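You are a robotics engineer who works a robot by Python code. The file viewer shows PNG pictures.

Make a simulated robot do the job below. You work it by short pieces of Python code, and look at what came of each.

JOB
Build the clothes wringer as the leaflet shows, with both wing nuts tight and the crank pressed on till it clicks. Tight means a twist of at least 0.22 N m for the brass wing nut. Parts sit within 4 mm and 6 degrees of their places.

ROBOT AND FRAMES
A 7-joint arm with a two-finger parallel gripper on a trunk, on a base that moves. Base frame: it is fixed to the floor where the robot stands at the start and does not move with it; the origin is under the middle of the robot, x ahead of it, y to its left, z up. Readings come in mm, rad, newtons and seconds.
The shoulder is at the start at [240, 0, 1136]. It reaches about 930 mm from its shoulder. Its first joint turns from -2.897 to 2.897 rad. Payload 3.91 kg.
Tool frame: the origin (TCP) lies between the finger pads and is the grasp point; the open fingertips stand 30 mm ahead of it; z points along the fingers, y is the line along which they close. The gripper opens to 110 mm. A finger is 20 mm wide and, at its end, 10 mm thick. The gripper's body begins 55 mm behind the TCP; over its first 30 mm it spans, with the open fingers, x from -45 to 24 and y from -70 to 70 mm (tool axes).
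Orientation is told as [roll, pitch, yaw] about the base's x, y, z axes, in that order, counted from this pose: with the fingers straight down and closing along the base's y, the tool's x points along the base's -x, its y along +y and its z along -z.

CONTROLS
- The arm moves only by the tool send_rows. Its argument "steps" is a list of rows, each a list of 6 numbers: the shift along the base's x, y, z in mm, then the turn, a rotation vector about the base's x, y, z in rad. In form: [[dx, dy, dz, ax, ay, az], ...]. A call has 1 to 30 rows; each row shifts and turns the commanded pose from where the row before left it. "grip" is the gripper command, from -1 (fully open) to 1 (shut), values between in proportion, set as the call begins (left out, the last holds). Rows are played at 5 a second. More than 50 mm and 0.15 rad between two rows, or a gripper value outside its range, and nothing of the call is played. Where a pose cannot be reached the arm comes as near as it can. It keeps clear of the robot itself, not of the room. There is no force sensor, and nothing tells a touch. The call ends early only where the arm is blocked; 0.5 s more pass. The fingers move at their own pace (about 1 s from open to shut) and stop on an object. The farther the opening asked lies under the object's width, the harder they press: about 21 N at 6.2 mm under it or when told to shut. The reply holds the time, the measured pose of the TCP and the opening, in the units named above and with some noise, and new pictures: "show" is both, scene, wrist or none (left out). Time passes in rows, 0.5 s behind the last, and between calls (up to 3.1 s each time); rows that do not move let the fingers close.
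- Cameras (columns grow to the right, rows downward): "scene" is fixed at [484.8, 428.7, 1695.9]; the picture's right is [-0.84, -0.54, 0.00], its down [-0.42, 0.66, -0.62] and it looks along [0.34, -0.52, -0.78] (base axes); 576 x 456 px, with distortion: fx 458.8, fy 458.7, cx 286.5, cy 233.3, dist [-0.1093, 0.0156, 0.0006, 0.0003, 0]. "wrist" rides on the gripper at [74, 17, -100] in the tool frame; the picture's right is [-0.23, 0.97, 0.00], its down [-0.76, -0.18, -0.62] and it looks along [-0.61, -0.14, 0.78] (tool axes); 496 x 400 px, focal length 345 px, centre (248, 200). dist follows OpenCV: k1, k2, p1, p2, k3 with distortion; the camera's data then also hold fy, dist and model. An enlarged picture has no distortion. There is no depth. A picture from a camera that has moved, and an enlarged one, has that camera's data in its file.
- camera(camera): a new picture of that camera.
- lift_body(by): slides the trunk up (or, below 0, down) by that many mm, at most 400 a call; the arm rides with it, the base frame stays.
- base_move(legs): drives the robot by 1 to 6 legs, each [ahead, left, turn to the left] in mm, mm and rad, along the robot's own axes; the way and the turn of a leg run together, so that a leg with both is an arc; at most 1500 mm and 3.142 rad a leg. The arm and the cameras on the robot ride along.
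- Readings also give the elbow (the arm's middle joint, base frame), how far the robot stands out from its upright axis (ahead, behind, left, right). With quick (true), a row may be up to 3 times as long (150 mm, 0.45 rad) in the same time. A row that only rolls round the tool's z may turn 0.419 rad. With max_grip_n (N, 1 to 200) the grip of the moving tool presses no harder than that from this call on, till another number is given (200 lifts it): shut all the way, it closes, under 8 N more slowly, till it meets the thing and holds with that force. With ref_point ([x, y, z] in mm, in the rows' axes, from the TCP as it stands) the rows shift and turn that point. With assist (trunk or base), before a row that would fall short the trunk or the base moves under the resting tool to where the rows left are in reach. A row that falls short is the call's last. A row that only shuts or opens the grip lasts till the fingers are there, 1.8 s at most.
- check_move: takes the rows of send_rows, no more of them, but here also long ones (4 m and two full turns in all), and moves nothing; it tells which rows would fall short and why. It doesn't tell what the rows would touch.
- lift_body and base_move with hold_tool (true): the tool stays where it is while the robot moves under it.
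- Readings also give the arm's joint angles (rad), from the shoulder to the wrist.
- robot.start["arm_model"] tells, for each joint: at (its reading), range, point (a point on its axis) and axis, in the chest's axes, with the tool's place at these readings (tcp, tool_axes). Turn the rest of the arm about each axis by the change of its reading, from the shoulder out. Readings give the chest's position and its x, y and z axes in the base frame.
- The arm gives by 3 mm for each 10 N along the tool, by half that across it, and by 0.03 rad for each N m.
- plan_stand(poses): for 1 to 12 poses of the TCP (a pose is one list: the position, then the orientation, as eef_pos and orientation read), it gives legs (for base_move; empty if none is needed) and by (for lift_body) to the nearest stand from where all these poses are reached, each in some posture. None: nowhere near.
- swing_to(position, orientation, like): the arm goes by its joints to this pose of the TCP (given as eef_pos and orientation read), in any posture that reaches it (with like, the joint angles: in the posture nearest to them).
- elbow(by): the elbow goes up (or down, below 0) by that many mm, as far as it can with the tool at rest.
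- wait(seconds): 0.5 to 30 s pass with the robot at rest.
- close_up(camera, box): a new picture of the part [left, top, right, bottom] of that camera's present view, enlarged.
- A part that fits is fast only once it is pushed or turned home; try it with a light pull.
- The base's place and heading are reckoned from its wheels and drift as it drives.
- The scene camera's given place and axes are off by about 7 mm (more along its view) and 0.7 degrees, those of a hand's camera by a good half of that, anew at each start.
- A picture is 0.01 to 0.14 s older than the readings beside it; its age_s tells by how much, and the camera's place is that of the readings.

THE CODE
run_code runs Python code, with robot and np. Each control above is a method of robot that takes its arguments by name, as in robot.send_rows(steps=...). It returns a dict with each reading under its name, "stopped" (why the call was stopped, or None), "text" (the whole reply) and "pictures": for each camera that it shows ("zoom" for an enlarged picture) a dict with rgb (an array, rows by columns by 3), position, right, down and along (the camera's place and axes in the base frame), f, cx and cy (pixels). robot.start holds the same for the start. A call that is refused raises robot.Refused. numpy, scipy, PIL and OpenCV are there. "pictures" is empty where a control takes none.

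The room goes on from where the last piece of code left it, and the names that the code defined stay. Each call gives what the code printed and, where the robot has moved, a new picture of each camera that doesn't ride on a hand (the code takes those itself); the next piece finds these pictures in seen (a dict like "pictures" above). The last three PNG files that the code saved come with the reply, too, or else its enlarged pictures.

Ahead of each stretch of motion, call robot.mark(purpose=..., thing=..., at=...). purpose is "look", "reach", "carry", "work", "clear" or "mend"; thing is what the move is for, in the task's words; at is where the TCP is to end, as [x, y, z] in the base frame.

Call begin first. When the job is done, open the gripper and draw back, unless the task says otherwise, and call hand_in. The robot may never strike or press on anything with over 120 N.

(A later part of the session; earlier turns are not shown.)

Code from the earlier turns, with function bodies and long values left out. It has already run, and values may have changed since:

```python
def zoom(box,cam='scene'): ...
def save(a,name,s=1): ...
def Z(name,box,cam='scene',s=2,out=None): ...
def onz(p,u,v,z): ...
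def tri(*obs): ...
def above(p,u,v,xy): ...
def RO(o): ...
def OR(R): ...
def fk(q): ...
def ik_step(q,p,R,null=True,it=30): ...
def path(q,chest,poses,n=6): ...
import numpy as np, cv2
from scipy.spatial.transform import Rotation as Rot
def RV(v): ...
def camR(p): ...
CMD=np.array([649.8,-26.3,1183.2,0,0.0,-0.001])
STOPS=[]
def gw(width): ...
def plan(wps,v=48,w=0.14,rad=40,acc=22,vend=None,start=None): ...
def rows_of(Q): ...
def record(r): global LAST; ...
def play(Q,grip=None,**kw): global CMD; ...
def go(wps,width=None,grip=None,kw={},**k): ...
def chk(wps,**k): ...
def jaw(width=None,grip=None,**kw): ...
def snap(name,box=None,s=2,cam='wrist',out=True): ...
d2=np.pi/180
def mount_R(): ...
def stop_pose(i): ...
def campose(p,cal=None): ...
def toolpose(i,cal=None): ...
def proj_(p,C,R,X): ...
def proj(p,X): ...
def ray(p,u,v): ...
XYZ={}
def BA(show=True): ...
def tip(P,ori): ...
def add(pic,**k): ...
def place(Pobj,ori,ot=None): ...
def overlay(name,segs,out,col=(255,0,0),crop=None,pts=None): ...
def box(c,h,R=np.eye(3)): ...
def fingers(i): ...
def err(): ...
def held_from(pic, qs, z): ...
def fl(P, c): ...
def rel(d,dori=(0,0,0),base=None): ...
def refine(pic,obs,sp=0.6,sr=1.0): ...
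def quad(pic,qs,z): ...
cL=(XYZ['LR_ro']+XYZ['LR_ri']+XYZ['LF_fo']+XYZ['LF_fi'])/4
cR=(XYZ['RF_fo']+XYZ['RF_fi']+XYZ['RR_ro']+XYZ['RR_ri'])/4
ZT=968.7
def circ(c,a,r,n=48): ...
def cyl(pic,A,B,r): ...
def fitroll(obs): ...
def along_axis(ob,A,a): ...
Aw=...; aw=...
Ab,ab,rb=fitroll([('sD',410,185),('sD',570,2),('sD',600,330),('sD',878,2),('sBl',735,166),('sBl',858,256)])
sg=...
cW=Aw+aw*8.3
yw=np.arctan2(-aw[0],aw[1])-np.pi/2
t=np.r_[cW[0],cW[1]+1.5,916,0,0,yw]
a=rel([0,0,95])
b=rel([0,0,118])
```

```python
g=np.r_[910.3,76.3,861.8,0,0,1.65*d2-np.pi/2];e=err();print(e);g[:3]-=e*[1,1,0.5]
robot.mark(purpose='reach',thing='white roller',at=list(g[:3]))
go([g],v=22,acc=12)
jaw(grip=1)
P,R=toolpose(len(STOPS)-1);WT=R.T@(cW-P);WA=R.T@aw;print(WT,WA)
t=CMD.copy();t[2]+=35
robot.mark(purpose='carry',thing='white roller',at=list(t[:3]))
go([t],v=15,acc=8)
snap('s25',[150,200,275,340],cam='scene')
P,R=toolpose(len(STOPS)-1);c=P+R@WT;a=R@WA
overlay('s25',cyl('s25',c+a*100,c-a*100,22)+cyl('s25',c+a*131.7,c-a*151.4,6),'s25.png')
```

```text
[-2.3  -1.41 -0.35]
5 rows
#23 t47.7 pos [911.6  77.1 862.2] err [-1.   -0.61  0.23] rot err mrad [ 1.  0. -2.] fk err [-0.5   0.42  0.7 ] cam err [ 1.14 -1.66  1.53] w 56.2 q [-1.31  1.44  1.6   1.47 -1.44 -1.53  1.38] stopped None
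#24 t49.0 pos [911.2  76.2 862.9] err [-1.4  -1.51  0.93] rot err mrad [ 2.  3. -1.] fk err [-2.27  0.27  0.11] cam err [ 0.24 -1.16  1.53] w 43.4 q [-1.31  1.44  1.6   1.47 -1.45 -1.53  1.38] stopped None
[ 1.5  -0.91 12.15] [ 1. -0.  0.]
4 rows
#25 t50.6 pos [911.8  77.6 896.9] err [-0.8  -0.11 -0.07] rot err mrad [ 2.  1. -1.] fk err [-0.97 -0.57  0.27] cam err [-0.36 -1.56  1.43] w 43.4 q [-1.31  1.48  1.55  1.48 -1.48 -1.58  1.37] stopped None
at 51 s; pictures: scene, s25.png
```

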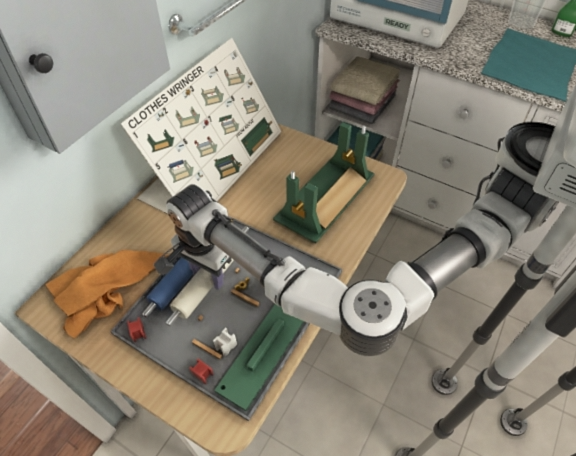

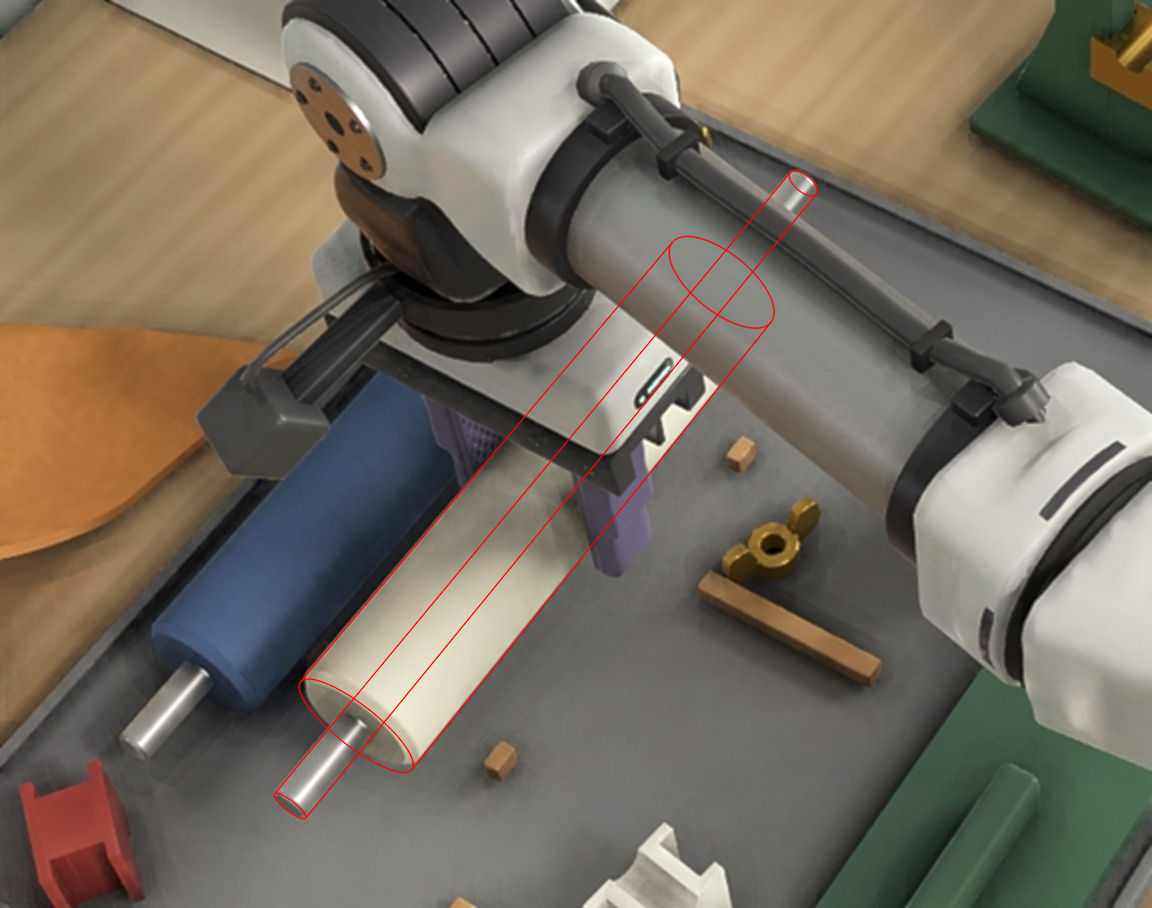

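```python
FY=-3.74*d2;RF=Rot.from_euler('z',FY).as_matrix();cF=(cL+cR)/2
WT[1]=0.2
oriW=[0,0,FY-np.pi/2]
t=place([cF[0],cF[1],930],oriW,WT);print(t);t[:3]-=[-0.7,-1.5,0]
robot.mark(purpose='carry',thing='white roller',at=list(t[:3]))
a=CMD.copy();a[2]=1042;a[1]-=25
go([a,np.r_[t[:2],1042,oriW],np.r_[t[:2],1000,oriW],t],rad=[75,32,5],v=[36,42,20,22],acc=11)
snap('s26',[262,130,372,240],cam='scene');snap('w26')
P,R=toolpose(len(STOPS)-1);c=P+R@WT;a=R@WA;print(fl(c,cF),a)
overlay('s26',cyl('s26',c+a*100,c-a*100,22)+cyl('s26',c+a*131.7,c-a*151.4,6),'a.png')
```

```text
[ 836.03 -309.12  942.15    0.      0.     -1.64]
20 rows
#26 t55.1 pos [ 835.  -308.1  942.2] err [-1.73 -0.48  0.05] rot err mrad [-5.  1.  1.] fk err [-1.97 -0.99  0.91] cam err [-1.02 -0.41  3.15] w 43.4 q [-0.88  1.62  1.56  2.11 -1.63 -1.55  0.41] stopped None
[ -1.01   0.71 -37.56] [ 0.06  1.   -0.01]
at 55 s; pictures: scene, s26.png, w26.png, a.png
```

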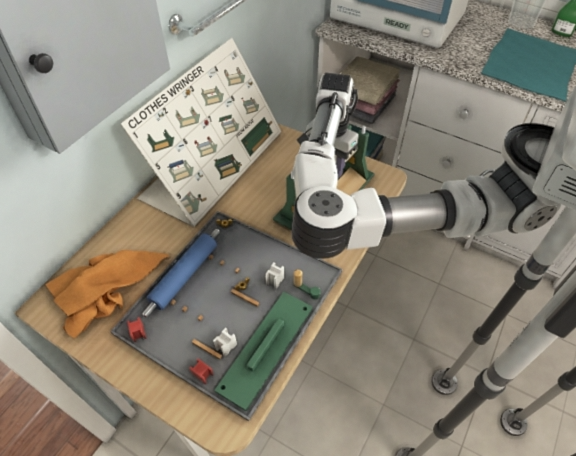

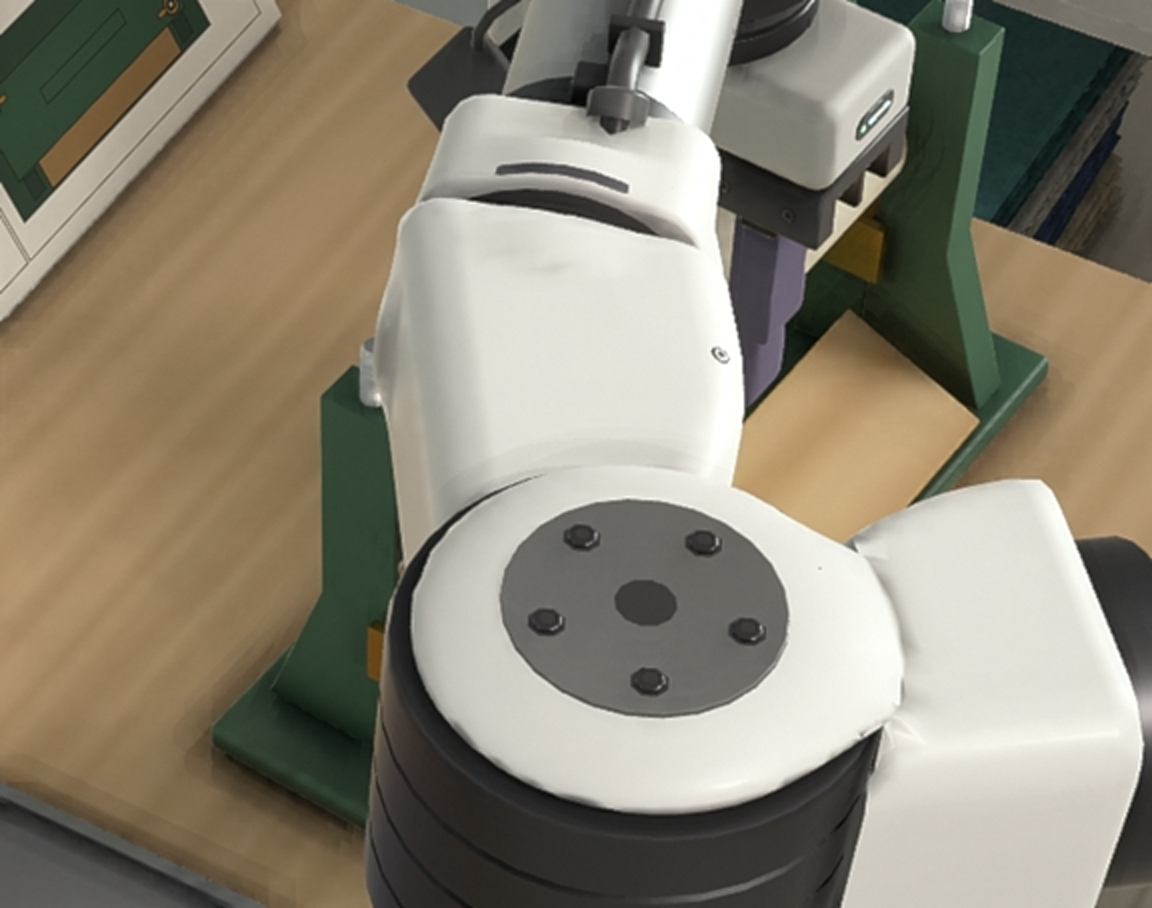

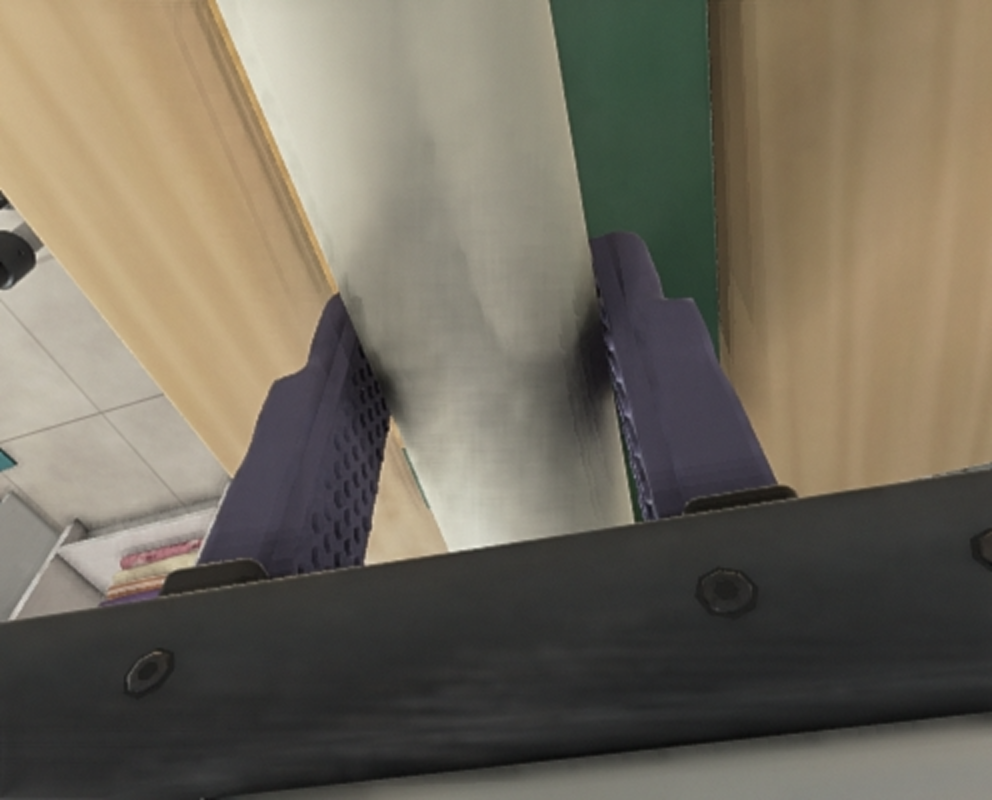

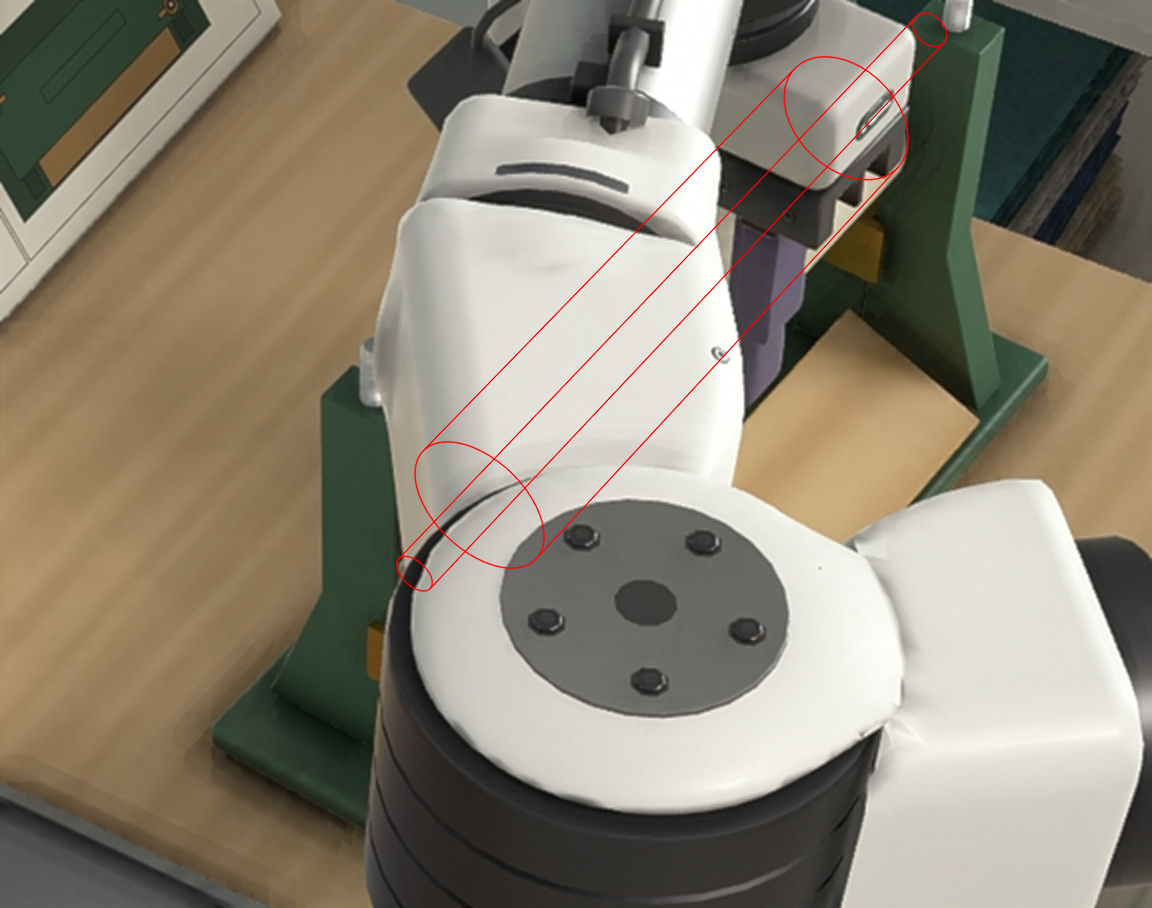

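```python
print(above('s14',322,487,cL+RF@[18,12.5,0]),above('s14',322,557,cL+RF@[18,12.5,0]),above('s14',470,638,cL+RF@[-18,12.5,0]),above('s14',472,562,cL+RF@[-18,12.5,0]))
t=rel([0.9,-0.2,-(931.1-891.3)])
robot.mark(purpose='carry',thing='white roller',at=list(t[:3]))
go([t],v=11,acc=5)
P,R=toolpose(len(STOPS)-1);c=P+R@WT;a=R@WA;print(fl(c,cF),c,a)
```

```text
[ 862.42 -181.58  891.14] [ 862.33 -181.64  870.04] [ 826.28 -179.34  869.76] [ 826.47 -179.24  892.75]
6 rows
#27 t56.8 pos [ 835.9 -308.6  904.5] err [-1.71 -0.72  2.15] rot err mrad [ 2.  3. -2.] fk err [-1.47 -0.7   2.28] cam err [-0.81 -0.45  2.75] w 43.4 q [-0.87  1.57  1.65  2.1  -1.53 -1.51  0.4 ] stopped None
[  0.02   0.65 -76.15] [ 836.39 -307.    892.52] [ 0.06  1.   -0.  ]
at 57 s; pictures: scene
```

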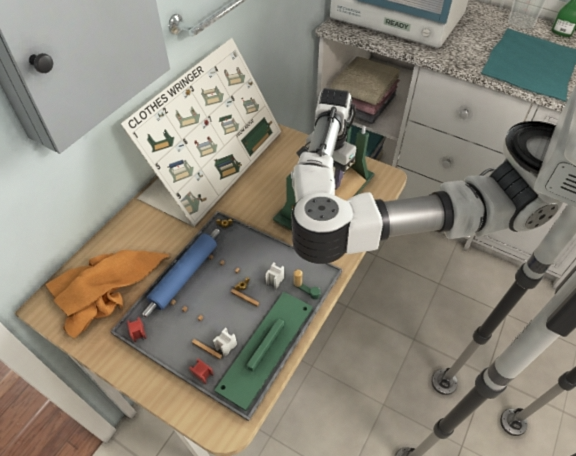

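```python
robot.mark(purpose='clear',thing='white roller',at=list(CMD[:3]+[0,0,60]))
jaw(55)
c,ang=quad('sA',[(290,203),(406,257),(307,402),(188,346)],872)
t=np.r_[c[0]+1,c[1]+1.3,914,0,0,(ang+np.pi)-np.pi/2];print(t)
a=CMD.copy();a[2]=1040
robot.mark(purpose='reach',thing='white bearing block',at=list(t[:3]))
Q=plan([a,np.r_[t[0]+5,t[1]-30,1035,t[3:]],np.r_[t[:2],960,t[3:]],t],rad=[45,55,20],v=[40,48,40,25])
k=int(np.argmax(Q[:,2]>960));print(len(Q),k)
```

```text
#28 t57.6 pos [ 835.7 -308.7  903.6] err [-1.91 -0.82  1.25] rot err mrad [ 2.  3. -2.] fk err [-1.33 -0.44  1.16] cam err [-0.91 -0.95  0.65] w 54.7 q [-0.87  1.57  1.65  2.1  -1.53 -1.51  0.4 ] stopped None
centre [803.95 -17.2  872.  ] thick 24.7 long 36.0 axis -177.2 (skew -0.4)
[804.95 -15.9  914.     0.     0.    -1.52]
15 3
at 58 s; pictures: scene
```

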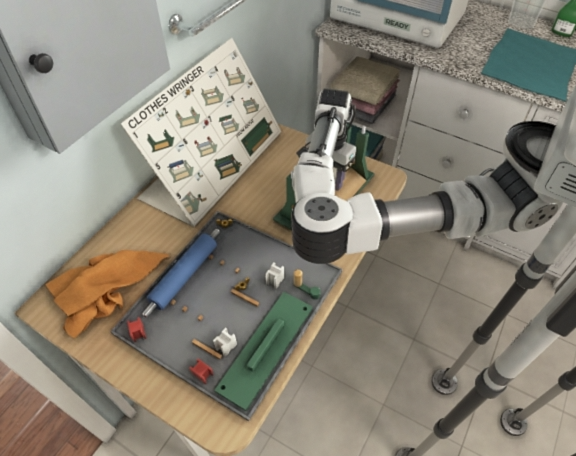

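```python
play(Q)
snap('w29a',[120,20,380,250]);snap('s29',[262,115,382,245],cam='scene')
```

```text
#29 t60.9 pos [801.8 -14.6 914.8] err [-3.15  1.3   0.8 ] rot err mrad [-2. -0. -2.] fk err [-1.58  0.23  0.42] cam err [-1.17  0.35  1.5 ] w 54.7 q [-1.54  1.53  1.59  2.04 -1.52 -1.57  1.02] stopped None
at 61 s; pictures: scene, w29a.png, s29.png
```

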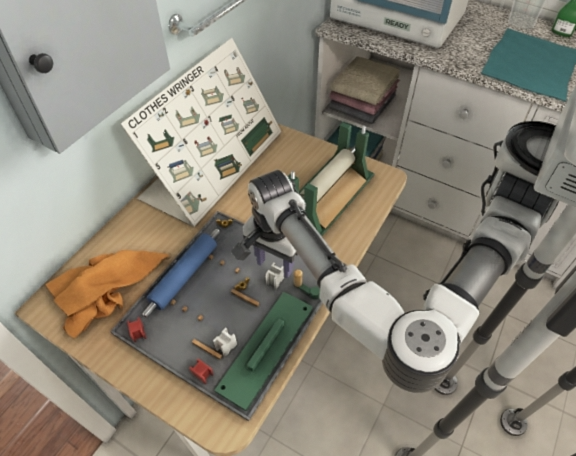

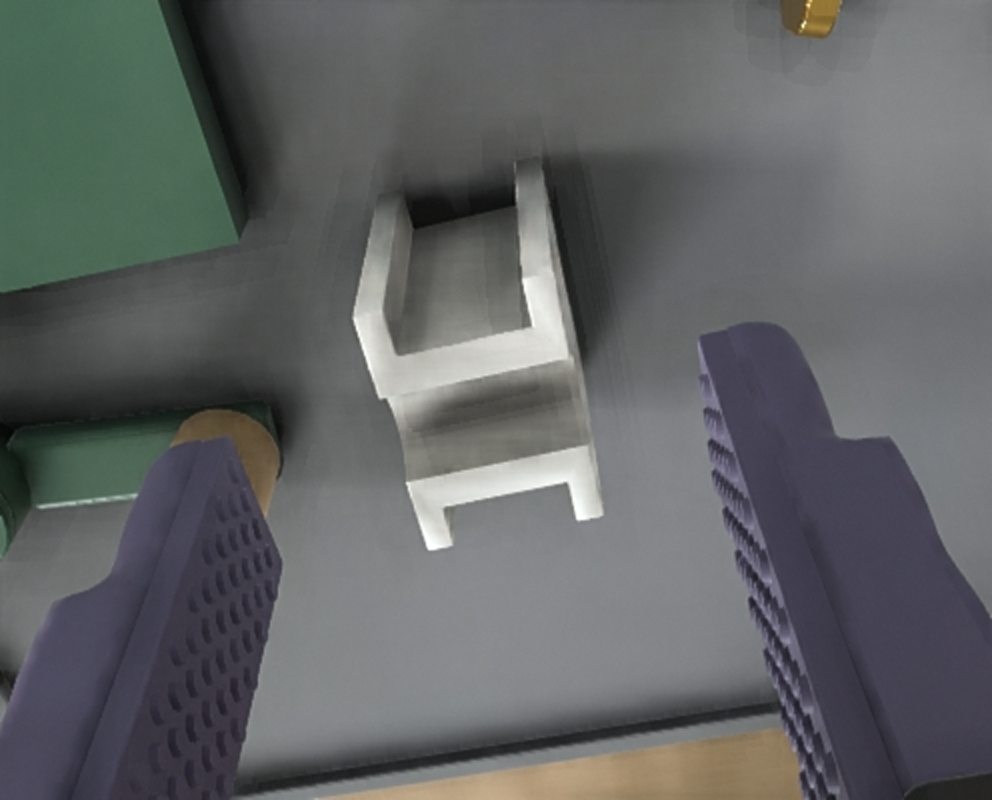

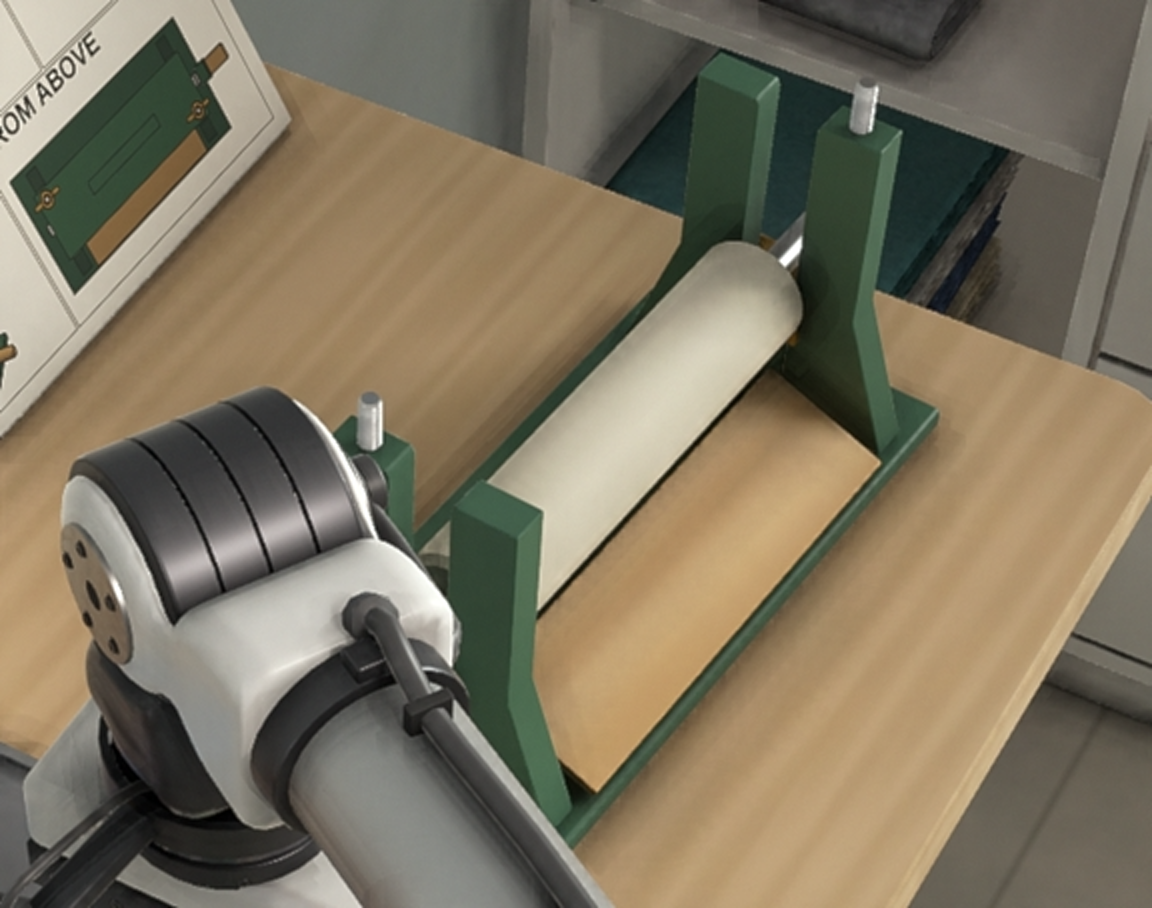

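```python
refine('w29a',[('pc1',(239,243))])
for a,b in [((352,317),(307,402)),((555,274),(188,346)),((603,516),(290,203)),((429,551),(406,257))]: print(tri(('w29a',*a),('sA',*b)))
c,ang=quad('w29a',[(352,317),(555,274),(603,516),(429,551)],872)
g=np.r_[c[0],c[1],880,0,0,ang-np.pi/2];e=err();print(g,e);g[:3]-=e*[1,1,0.5]
robot.mark(purpose='reach',thing='white bearing block',at=list(g[:3]))
go([g],v=10,acc=5,width=37)
jaw(grip=1)
snap('w31a',[140,20,340,260])
```

```text
refine [ 0.62 -0.   -0.17 -0.01 -0.15 -0.03] res [ 0.99 -0.31]
(array([790.48,   0.36, 872.64]), array([0.07, 0.07]))
(array([815.73,   0.9 , 871.36]), array([0.25, 0.25]))
(array([817.14, -34.66, 871.82]), array([0.02, 0.02]))
(array([792.36, -35.61, 872.38]), array([0., 0.]))
centre [803.86 -17.37 872.  ] thick 25.1 long 35.7 axis 2.7 (skew 0.2)
[803.86 -17.37 880.     0.     0.    -1.52] [-1.69  0.79  0.73]
5 rows
#30 t62.3 pos [802.5 -18.8 879.2] err [-3.05 -0.64 -0.44] rot err mrad [-2. -0.  1.] fk err [-2.29  0.58  0.85] cam err [-1.2  -0.55  1.26] w 36.5 q [-1.54  1.49  1.66  2.03 -1.46 -1.52  1.02] stopped None
#31 t63.1 pos [802.5 -18.9 879.1] err [-3.05 -0.74 -0.54] rot err mrad [-2. -0.  1.] fk err [-2.46  0.56  0.43] cam err [-1.2  -0.55  1.16] w 24.9 q [-1.54  1.49  1.66  2.03 -1.46 -1.52  1.02] stopped None
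at 63 s; pictures: scene, w31a.png
```

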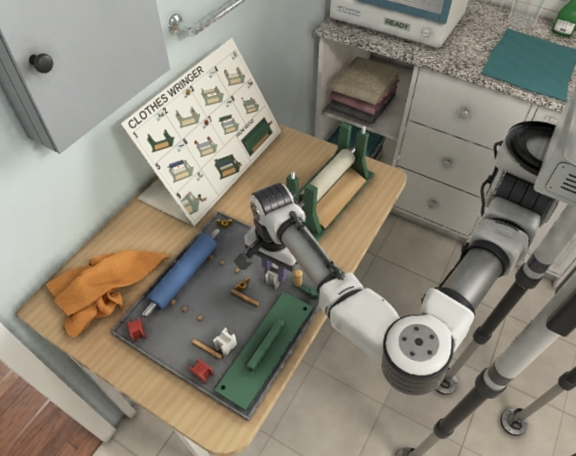

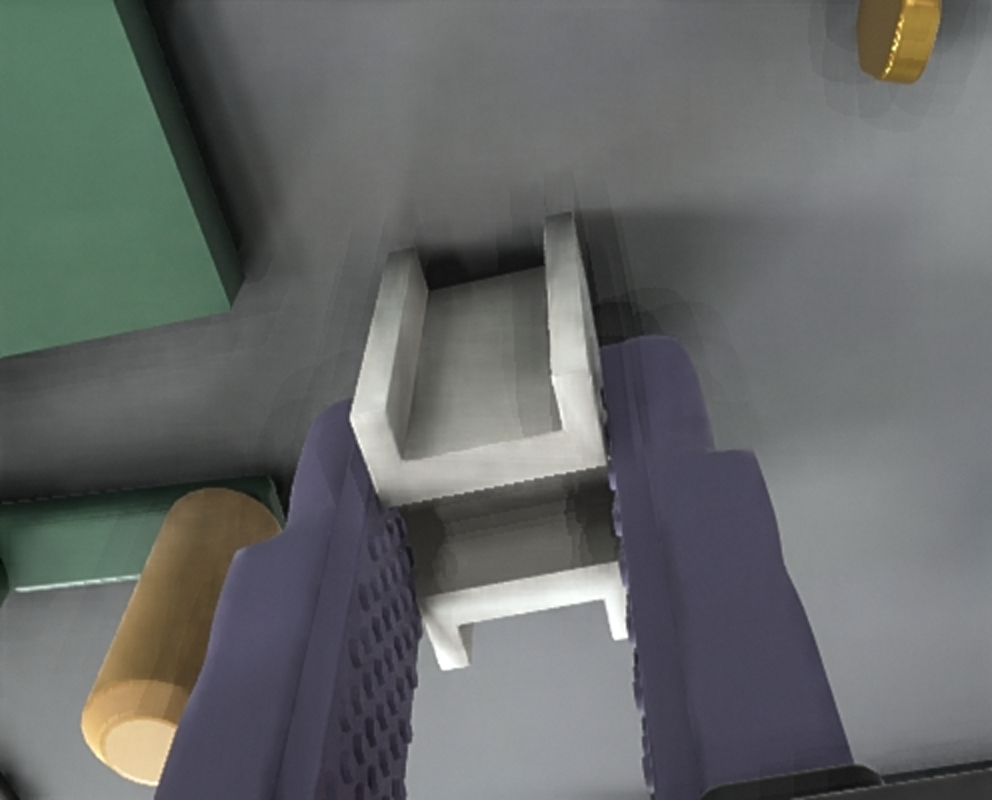

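```python
OT=held_from('w31a',[(349,417),(589,372),(443,672)],872);print(OT)
HW=43.3
ori0=[0,0,FY]
t=place([cR[0],cR[1],ZT+HW+7],ori0,OT);print(t)
t[:3]-=[-1.3,-1.2,0.3]
robot.mark(purpose='carry',thing='white bearing block',at=list(t[:3]))
a=CMD.copy();a[2]+=25
b=CMD.copy();b[2]=1055;b[1]-=15;b[5]+=0.25
go([a,b,np.r_[t[:2],1055,ori0],t],rad=[10,85,24],v=[14,40,46,13],acc=13)
snap('w32a',[150,40,340,260])
```

```text
[[ 19.09 -12.6    7.77]
 [ 18.47  12.36   7.77]
 [-16.98 -12.61   7.79]] 24.97296334508424 36.07200208821202
[ 0.75 -0.12  7.78]
[ 829.56 -422.45 1026.78    0.      0.     -0.07]
18 rows
#32 t67.1 pos [ 829.9 -422.5 1027.8] err [-0.96 -1.25  1.32] rot err mrad [-1. -5. -5.] fk err [ 0.01 -2.16  0.58] cam err [-1.03 -1.04  1.52] w 24.9 q [-0.58  1.89  1.52  1.97 -1.88 -1.5  -1.32] stopped None
at 67 s; pictures: scene, w32a.png
```

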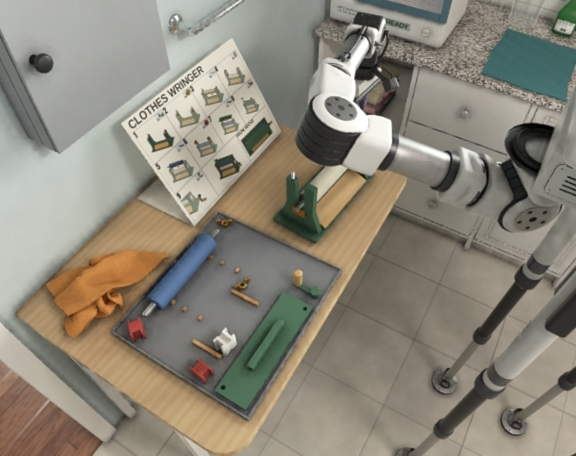

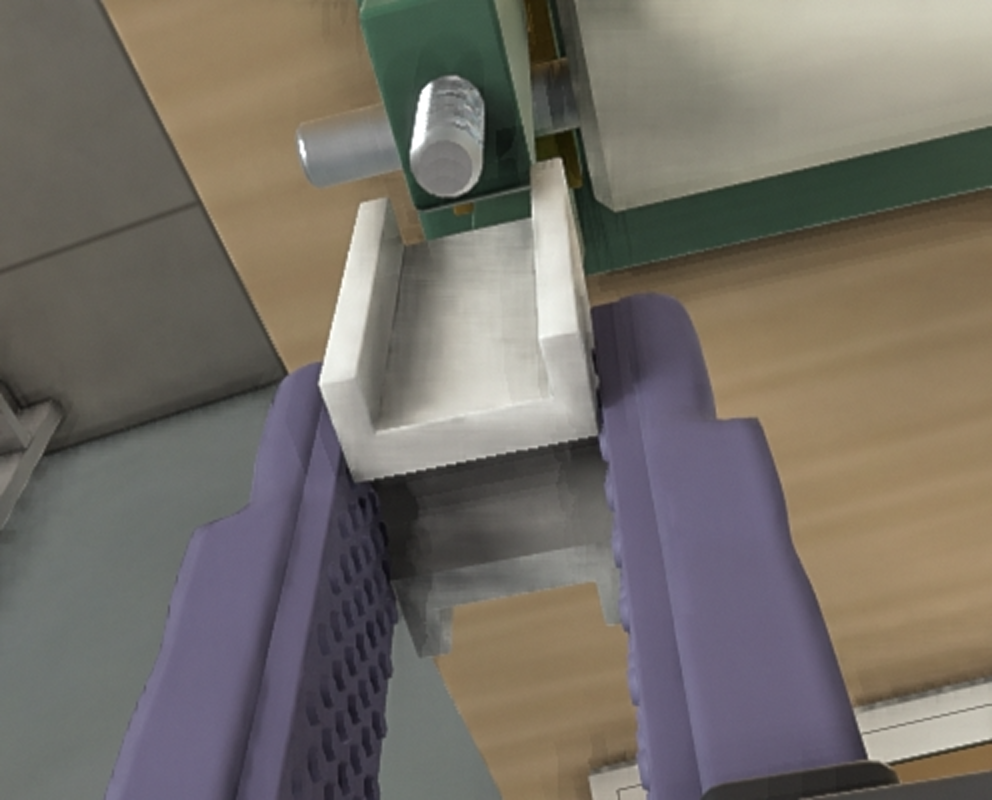

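```python
snap('w32b',[205,25,305,125])
def PL(c,u,v,z=0): return c+RF@np.array([u,v,z],float)
refine('w32a',[('studR',(443,167)),('RF_ro',(419,213)),('RF_fo',(359,13))])
P,R=toolpose(32);top=P+R@OT;bot=top+R@[0,0,HW];print(fl(top,cR),fl(bot,cR),OR(R).round(4).tolist())
print(fl([onz('w32a',*q,bot[2]) for q in [(403,246),(531,218),(387,197),(531,165),(361,203),(561,158)]],cR))
print('shaft tip',fl(onz('w32a',306,154,892),cR))
overlay('w32b',box(cR+RF@[-25,0,-20],[12.3,7.8,20],RF)+box(bot-R@[0,0,10],[18,8.55,10],R),'a.png')
```

```text
refine [-0.96 -0.41 -0.3  -0.12  0.13 -0.03] res [ 1.03 -0.6  -2.34 -0.93  0.16  0.44]
[-0.27 -0.73 50.87] [-0.13 -0.74  7.57] [-0.0002, -0.0031, -0.0694]
[[-12.31  -9.33   7.57]
 [-12.15   6.87   7.57]
 [-18.74  -9.46   7.57]
 [-18.53   8.29   7.57]
 [-18.76 -12.74   7.57]
 [-18.52  11.93   7.57]]
shaft tip [  0.3  -36.97 -76.77]
at 67 s; pictures: w32b.png, a.png
```

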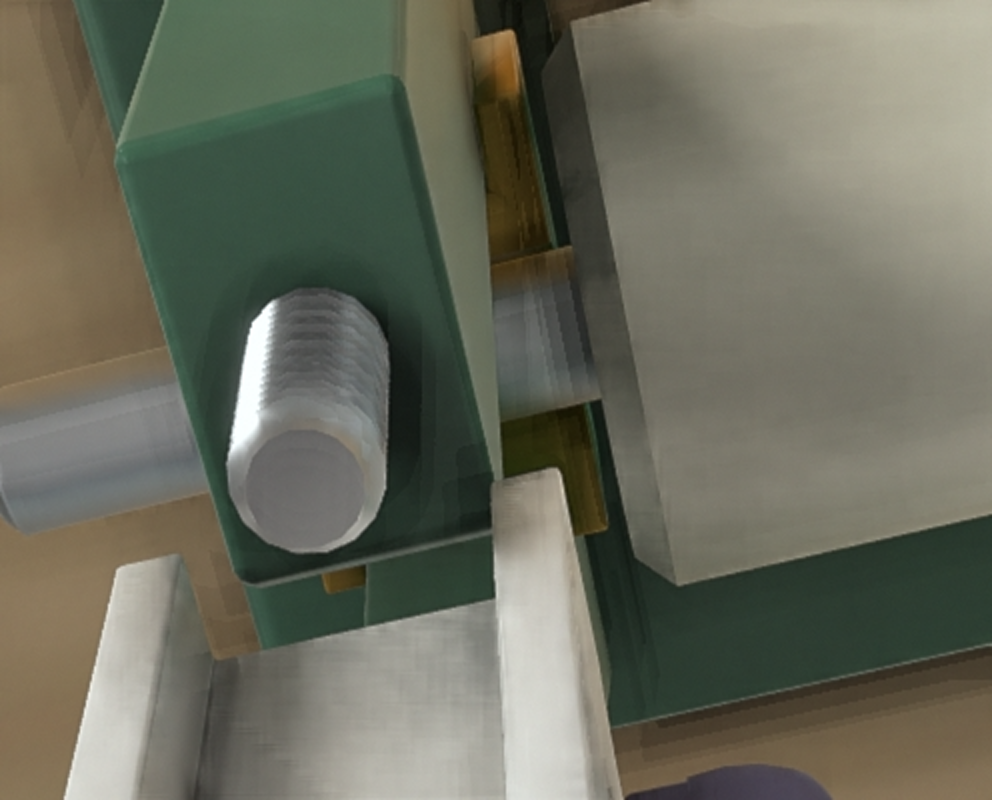

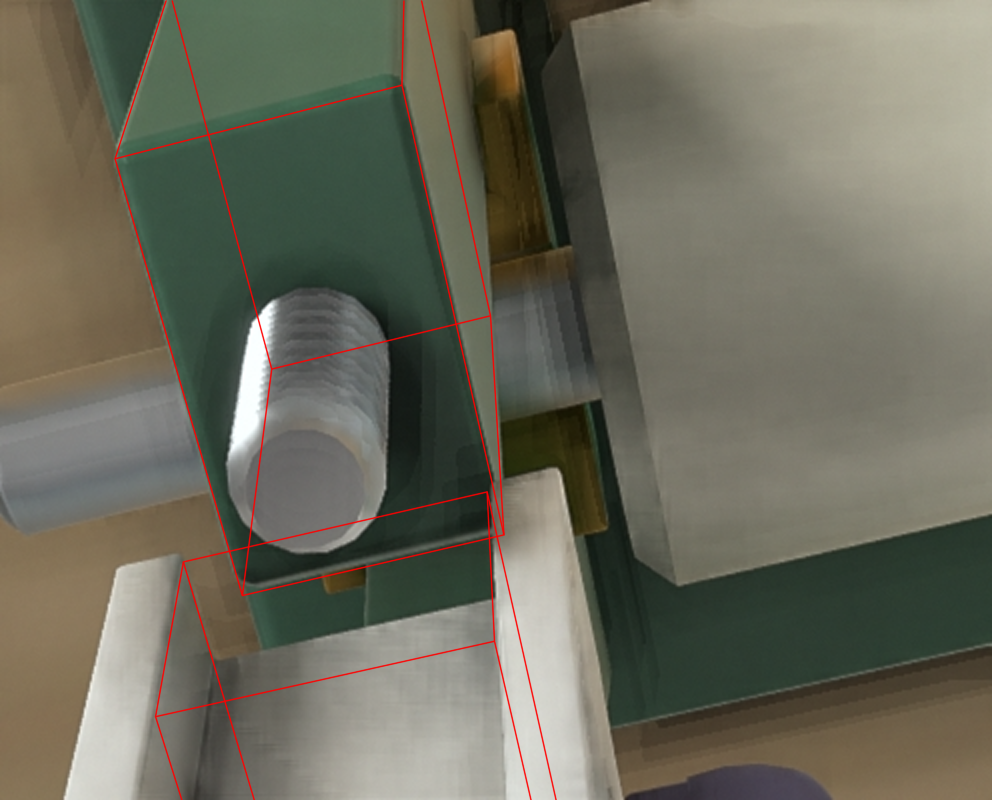

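```python
t1=rel([0.6,0.6,-4.5],(0,0,0.004));t2=rel([0.6,0.65,-10],(0,0,0.004));t3=rel([0.6,0.7,-26],(0,0,0.004))
robot.mark(purpose='carry',thing='white bearing block',at=[829.6,-422.4,946.5])
go([t1,t2,t3],v=[4,5,10],acc=5,rad=1)
snap('w33a',[150,40,340,260])
```

```text
5 rows
#33 t68.3 pos [ 829.6 -421.  1000.4] err [-1.9  -0.41 -0.08] rot err mrad [-3. -3.  1.] fk err [-1.14 -0.91  0.93] cam err [-1.08 -1.31  2.12] w 24.9 q [-0.58  1.85  1.56  1.99 -1.83 -1.46 -1.33] stopped None
at 68 s; pictures: scene, w33a.png
```

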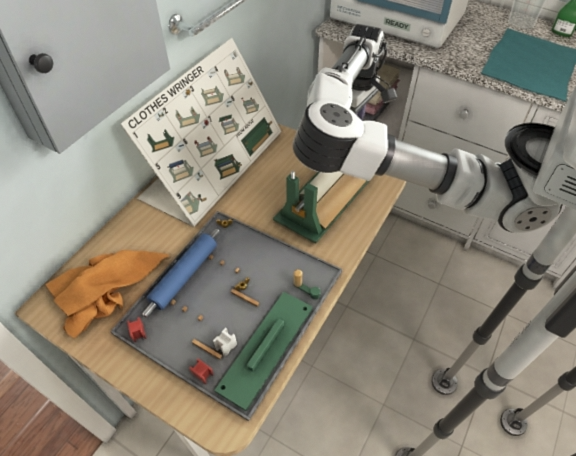

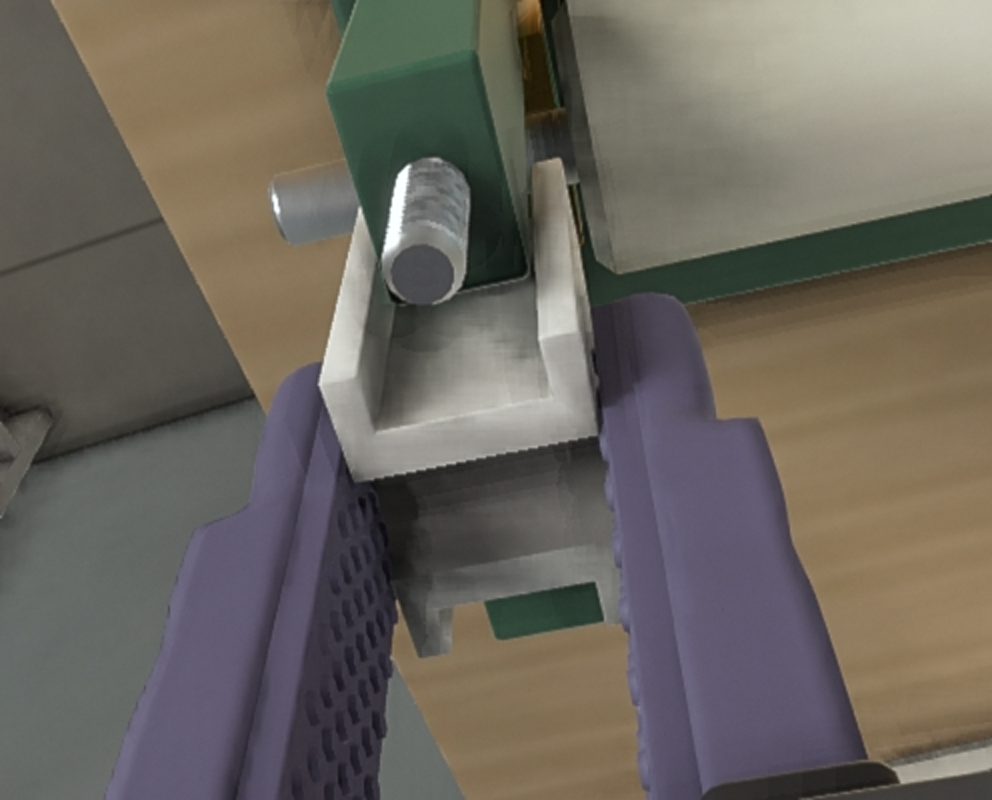

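```python
go([rel([0.2,0,-54.3])],v=16,acc=8)
robot.mark(purpose='clear',thing='white bearing block',at=list(CMD[:3]))
jaw(37)
snap('w35a',[150,40,340,260])
```

```text
6 rows
#34 t69.9 pos [ 829.8 -421.5  945.9] err [-1.9  -0.89 -0.28] rot err mrad [-2. -3.  1.] fk err [-2.38 -0.37  0.01] cam err [-1.68  0.01  0.72] w 24.9 q [-0.56  1.78  1.66  2.01 -1.72 -1.4  -1.36] stopped None
#35 t70.7 pos [ 829.3 -421.2  946.2] err [-2.4  -0.59  0.02] rot err mrad [-2. -3.  1.] fk err [-2.09  0.53 -1.05] cam err [-1.18  0.11  1.72] w 36.7 q [-0.56  1.78  1.67  2.   -1.72 -1.4  -1.36] stopped None
at 71 s; pictures: scene, w35a.png
```

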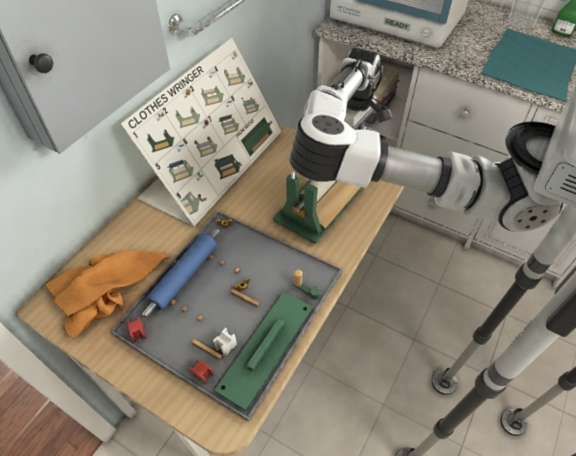

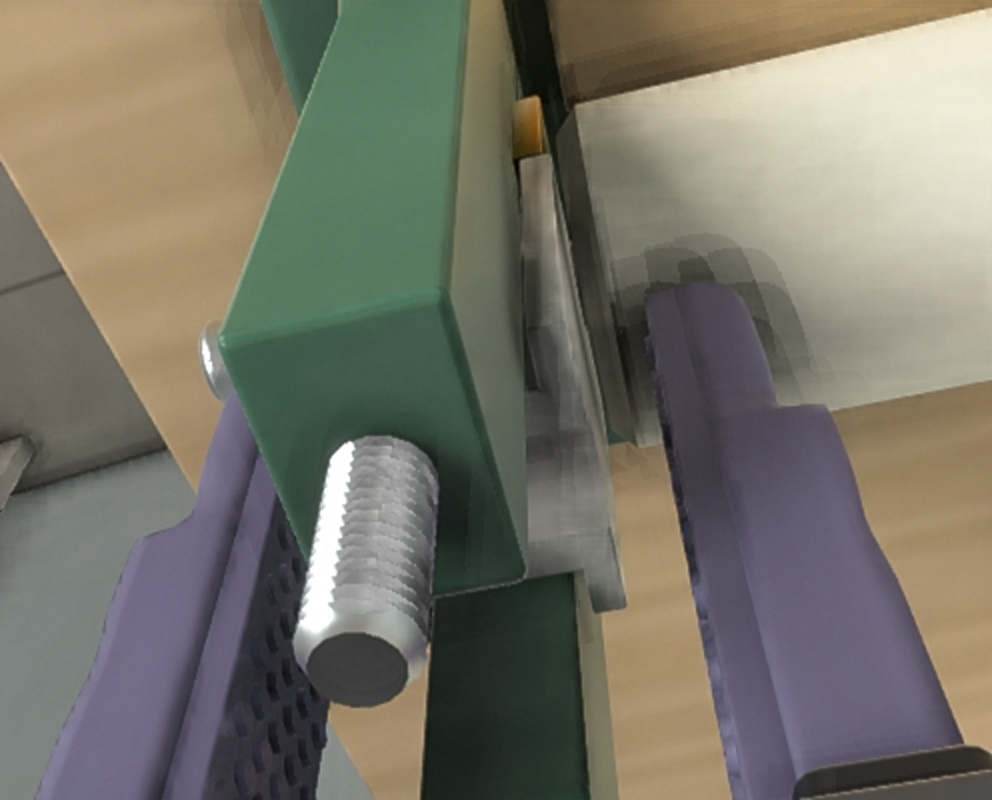

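```python
c,ang=quad('sB',[(849,148),(954,228),(806,385),(703,301)],872)
ang=(ang+np.pi/2)%np.pi-np.pi/2
t=np.r_[c[0]+1.8,c[1],914,0,0,ang-np.pi/2];print(t)
robot.mark(purpose='reach',thing='white bearing block',at=list(t[:3]))
a=rel([0,0,60]);b=rel([0,0,92]);b[1]+=55;b[5]-=0.1
go([a,b,np.r_[815,-120,1038,0,0,-0.95],np.r_[t[:2],975,t[3:]],t],rad=[15,30,80,45],v=[40,48,48,48,35])
snap('w36a',[120,20,380,250]);snap('s36',[262,115,382,245],cam='scene')
```

```text
centre [801.67 168.77 872.  ] thick 24.2 long 36.2 axis 173.8 (skew -0.0)
[803.47 168.77 914.     0.     0.    -1.68]
18 rows
#36 t74.8 pos [801.2 169.6 913.1] err [-2.27  0.83 -0.9 ] rot err mrad [-6.  3. -0.] fk err [-3.5   0.15 -0.28] cam err [-1.6  -0.38 -0.3 ] w 36.7 q [-1.62  1.49  1.53  1.6  -1.5  -1.62  1.7 ] stopped None
at 75 s; pictures: scene, w36a.png, s36.png
```

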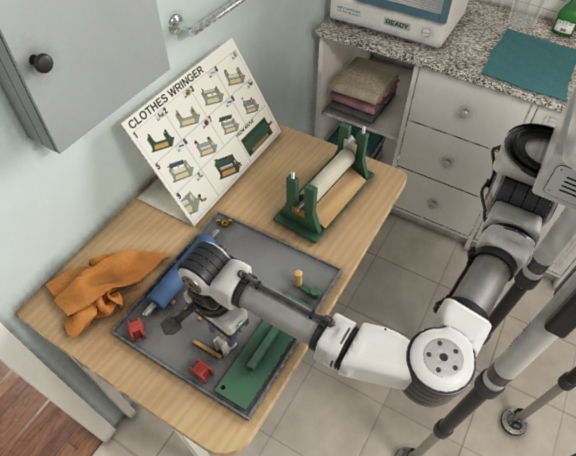

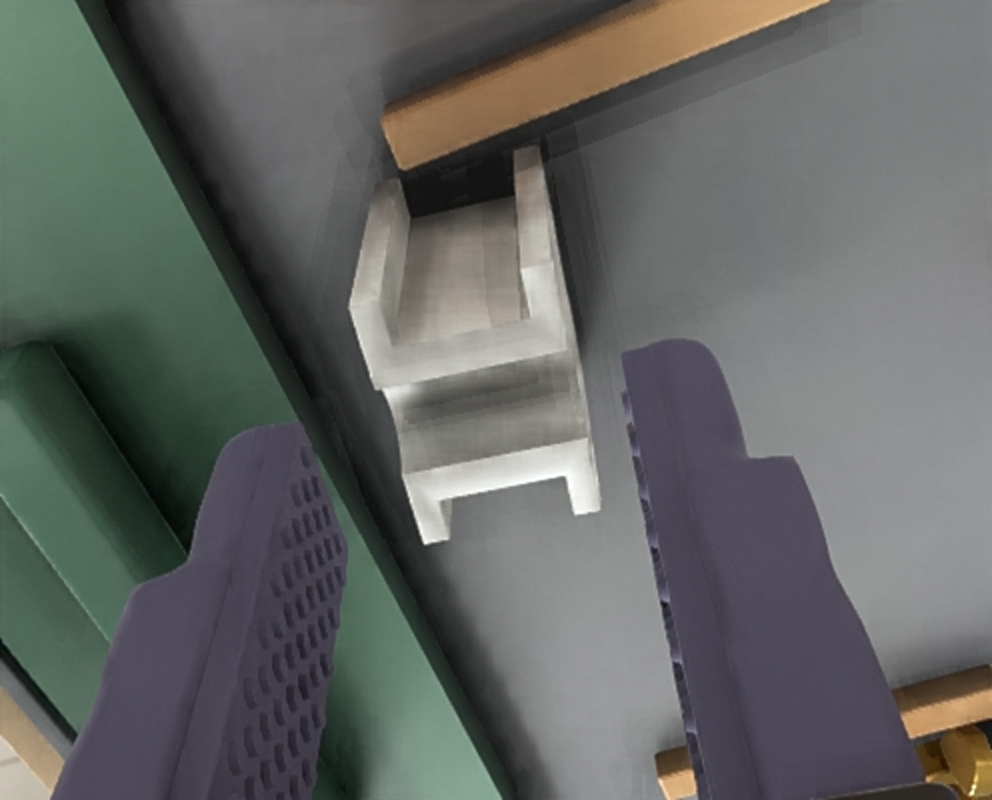

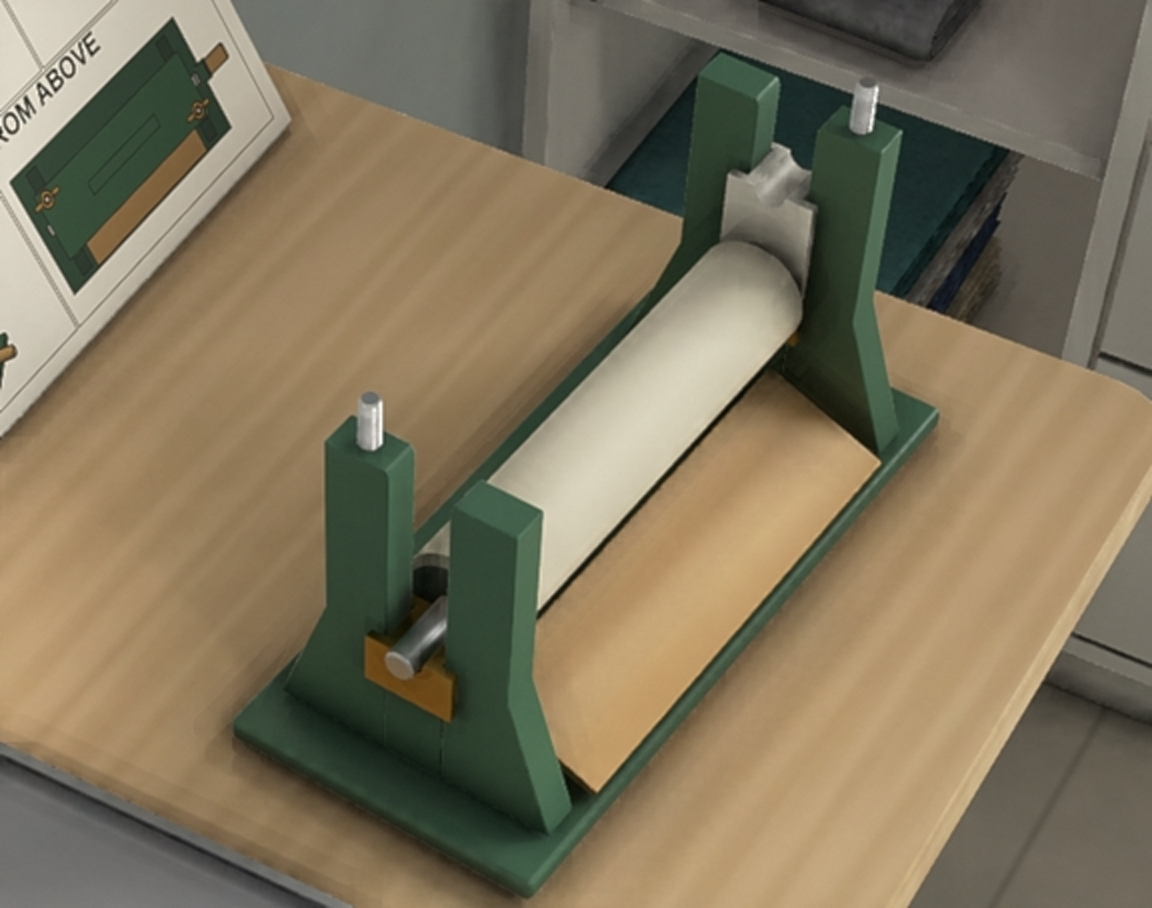

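```python
print(above('s36',729,171,PL(cR,18,12.5)),above('s36',816,207,PL(cR,-18,12.5)))
c,ang=quad('w36a',[(348,307),(553,262),(600,511),(424,546)],872)
g=np.r_[c[0],c[1],880,0,0,ang-np.pi/2];e=err();print(g,e);g[:3]-=e*[1,1,0.5]
robot.mark(purpose='reach',thing='white bearing block',at=list(g[:3]))
go([g],v=14,acc=7)
jaw(grip=1)
snap('w38a',[140,20,340,260])
```

```text
[ 847.98 -411.06  937.09] [ 811.53 -408.93  938.14]
centre [801.25 168.3  872.  ] thick 25.1 long 36.0 axis -6.6 (skew -0.5)
[801.25 168.3  880.     0.     0.    -1.69] [-2.49  0.23 -0.48]
5 rows
#37 t76.2 pos [800.6 166.8 880.6] err [-3.14 -1.27  0.36] rot err mrad [-0. -4. -0.] fk err [-3.48 -0.09 -1.21] cam err [-2.31 -0.23 -0.04] w 36.7 q [-1.62  1.44  1.57  1.6  -1.44 -1.58  1.71] stopped None
#38 t76.9 pos [801.  167.1 881.1] err [-2.74 -0.97  0.86] rot err mrad [-1. -1.  1.] fk err [-3.01 -0.04 -1.1 ] cam err [-1.81  0.17  0.36] w 24.7 q [-1.62  1.44  1.57  1.6  -1.45 -1.58  1.71] stopped None
at 77 s; pictures: scene, w38a.png
```

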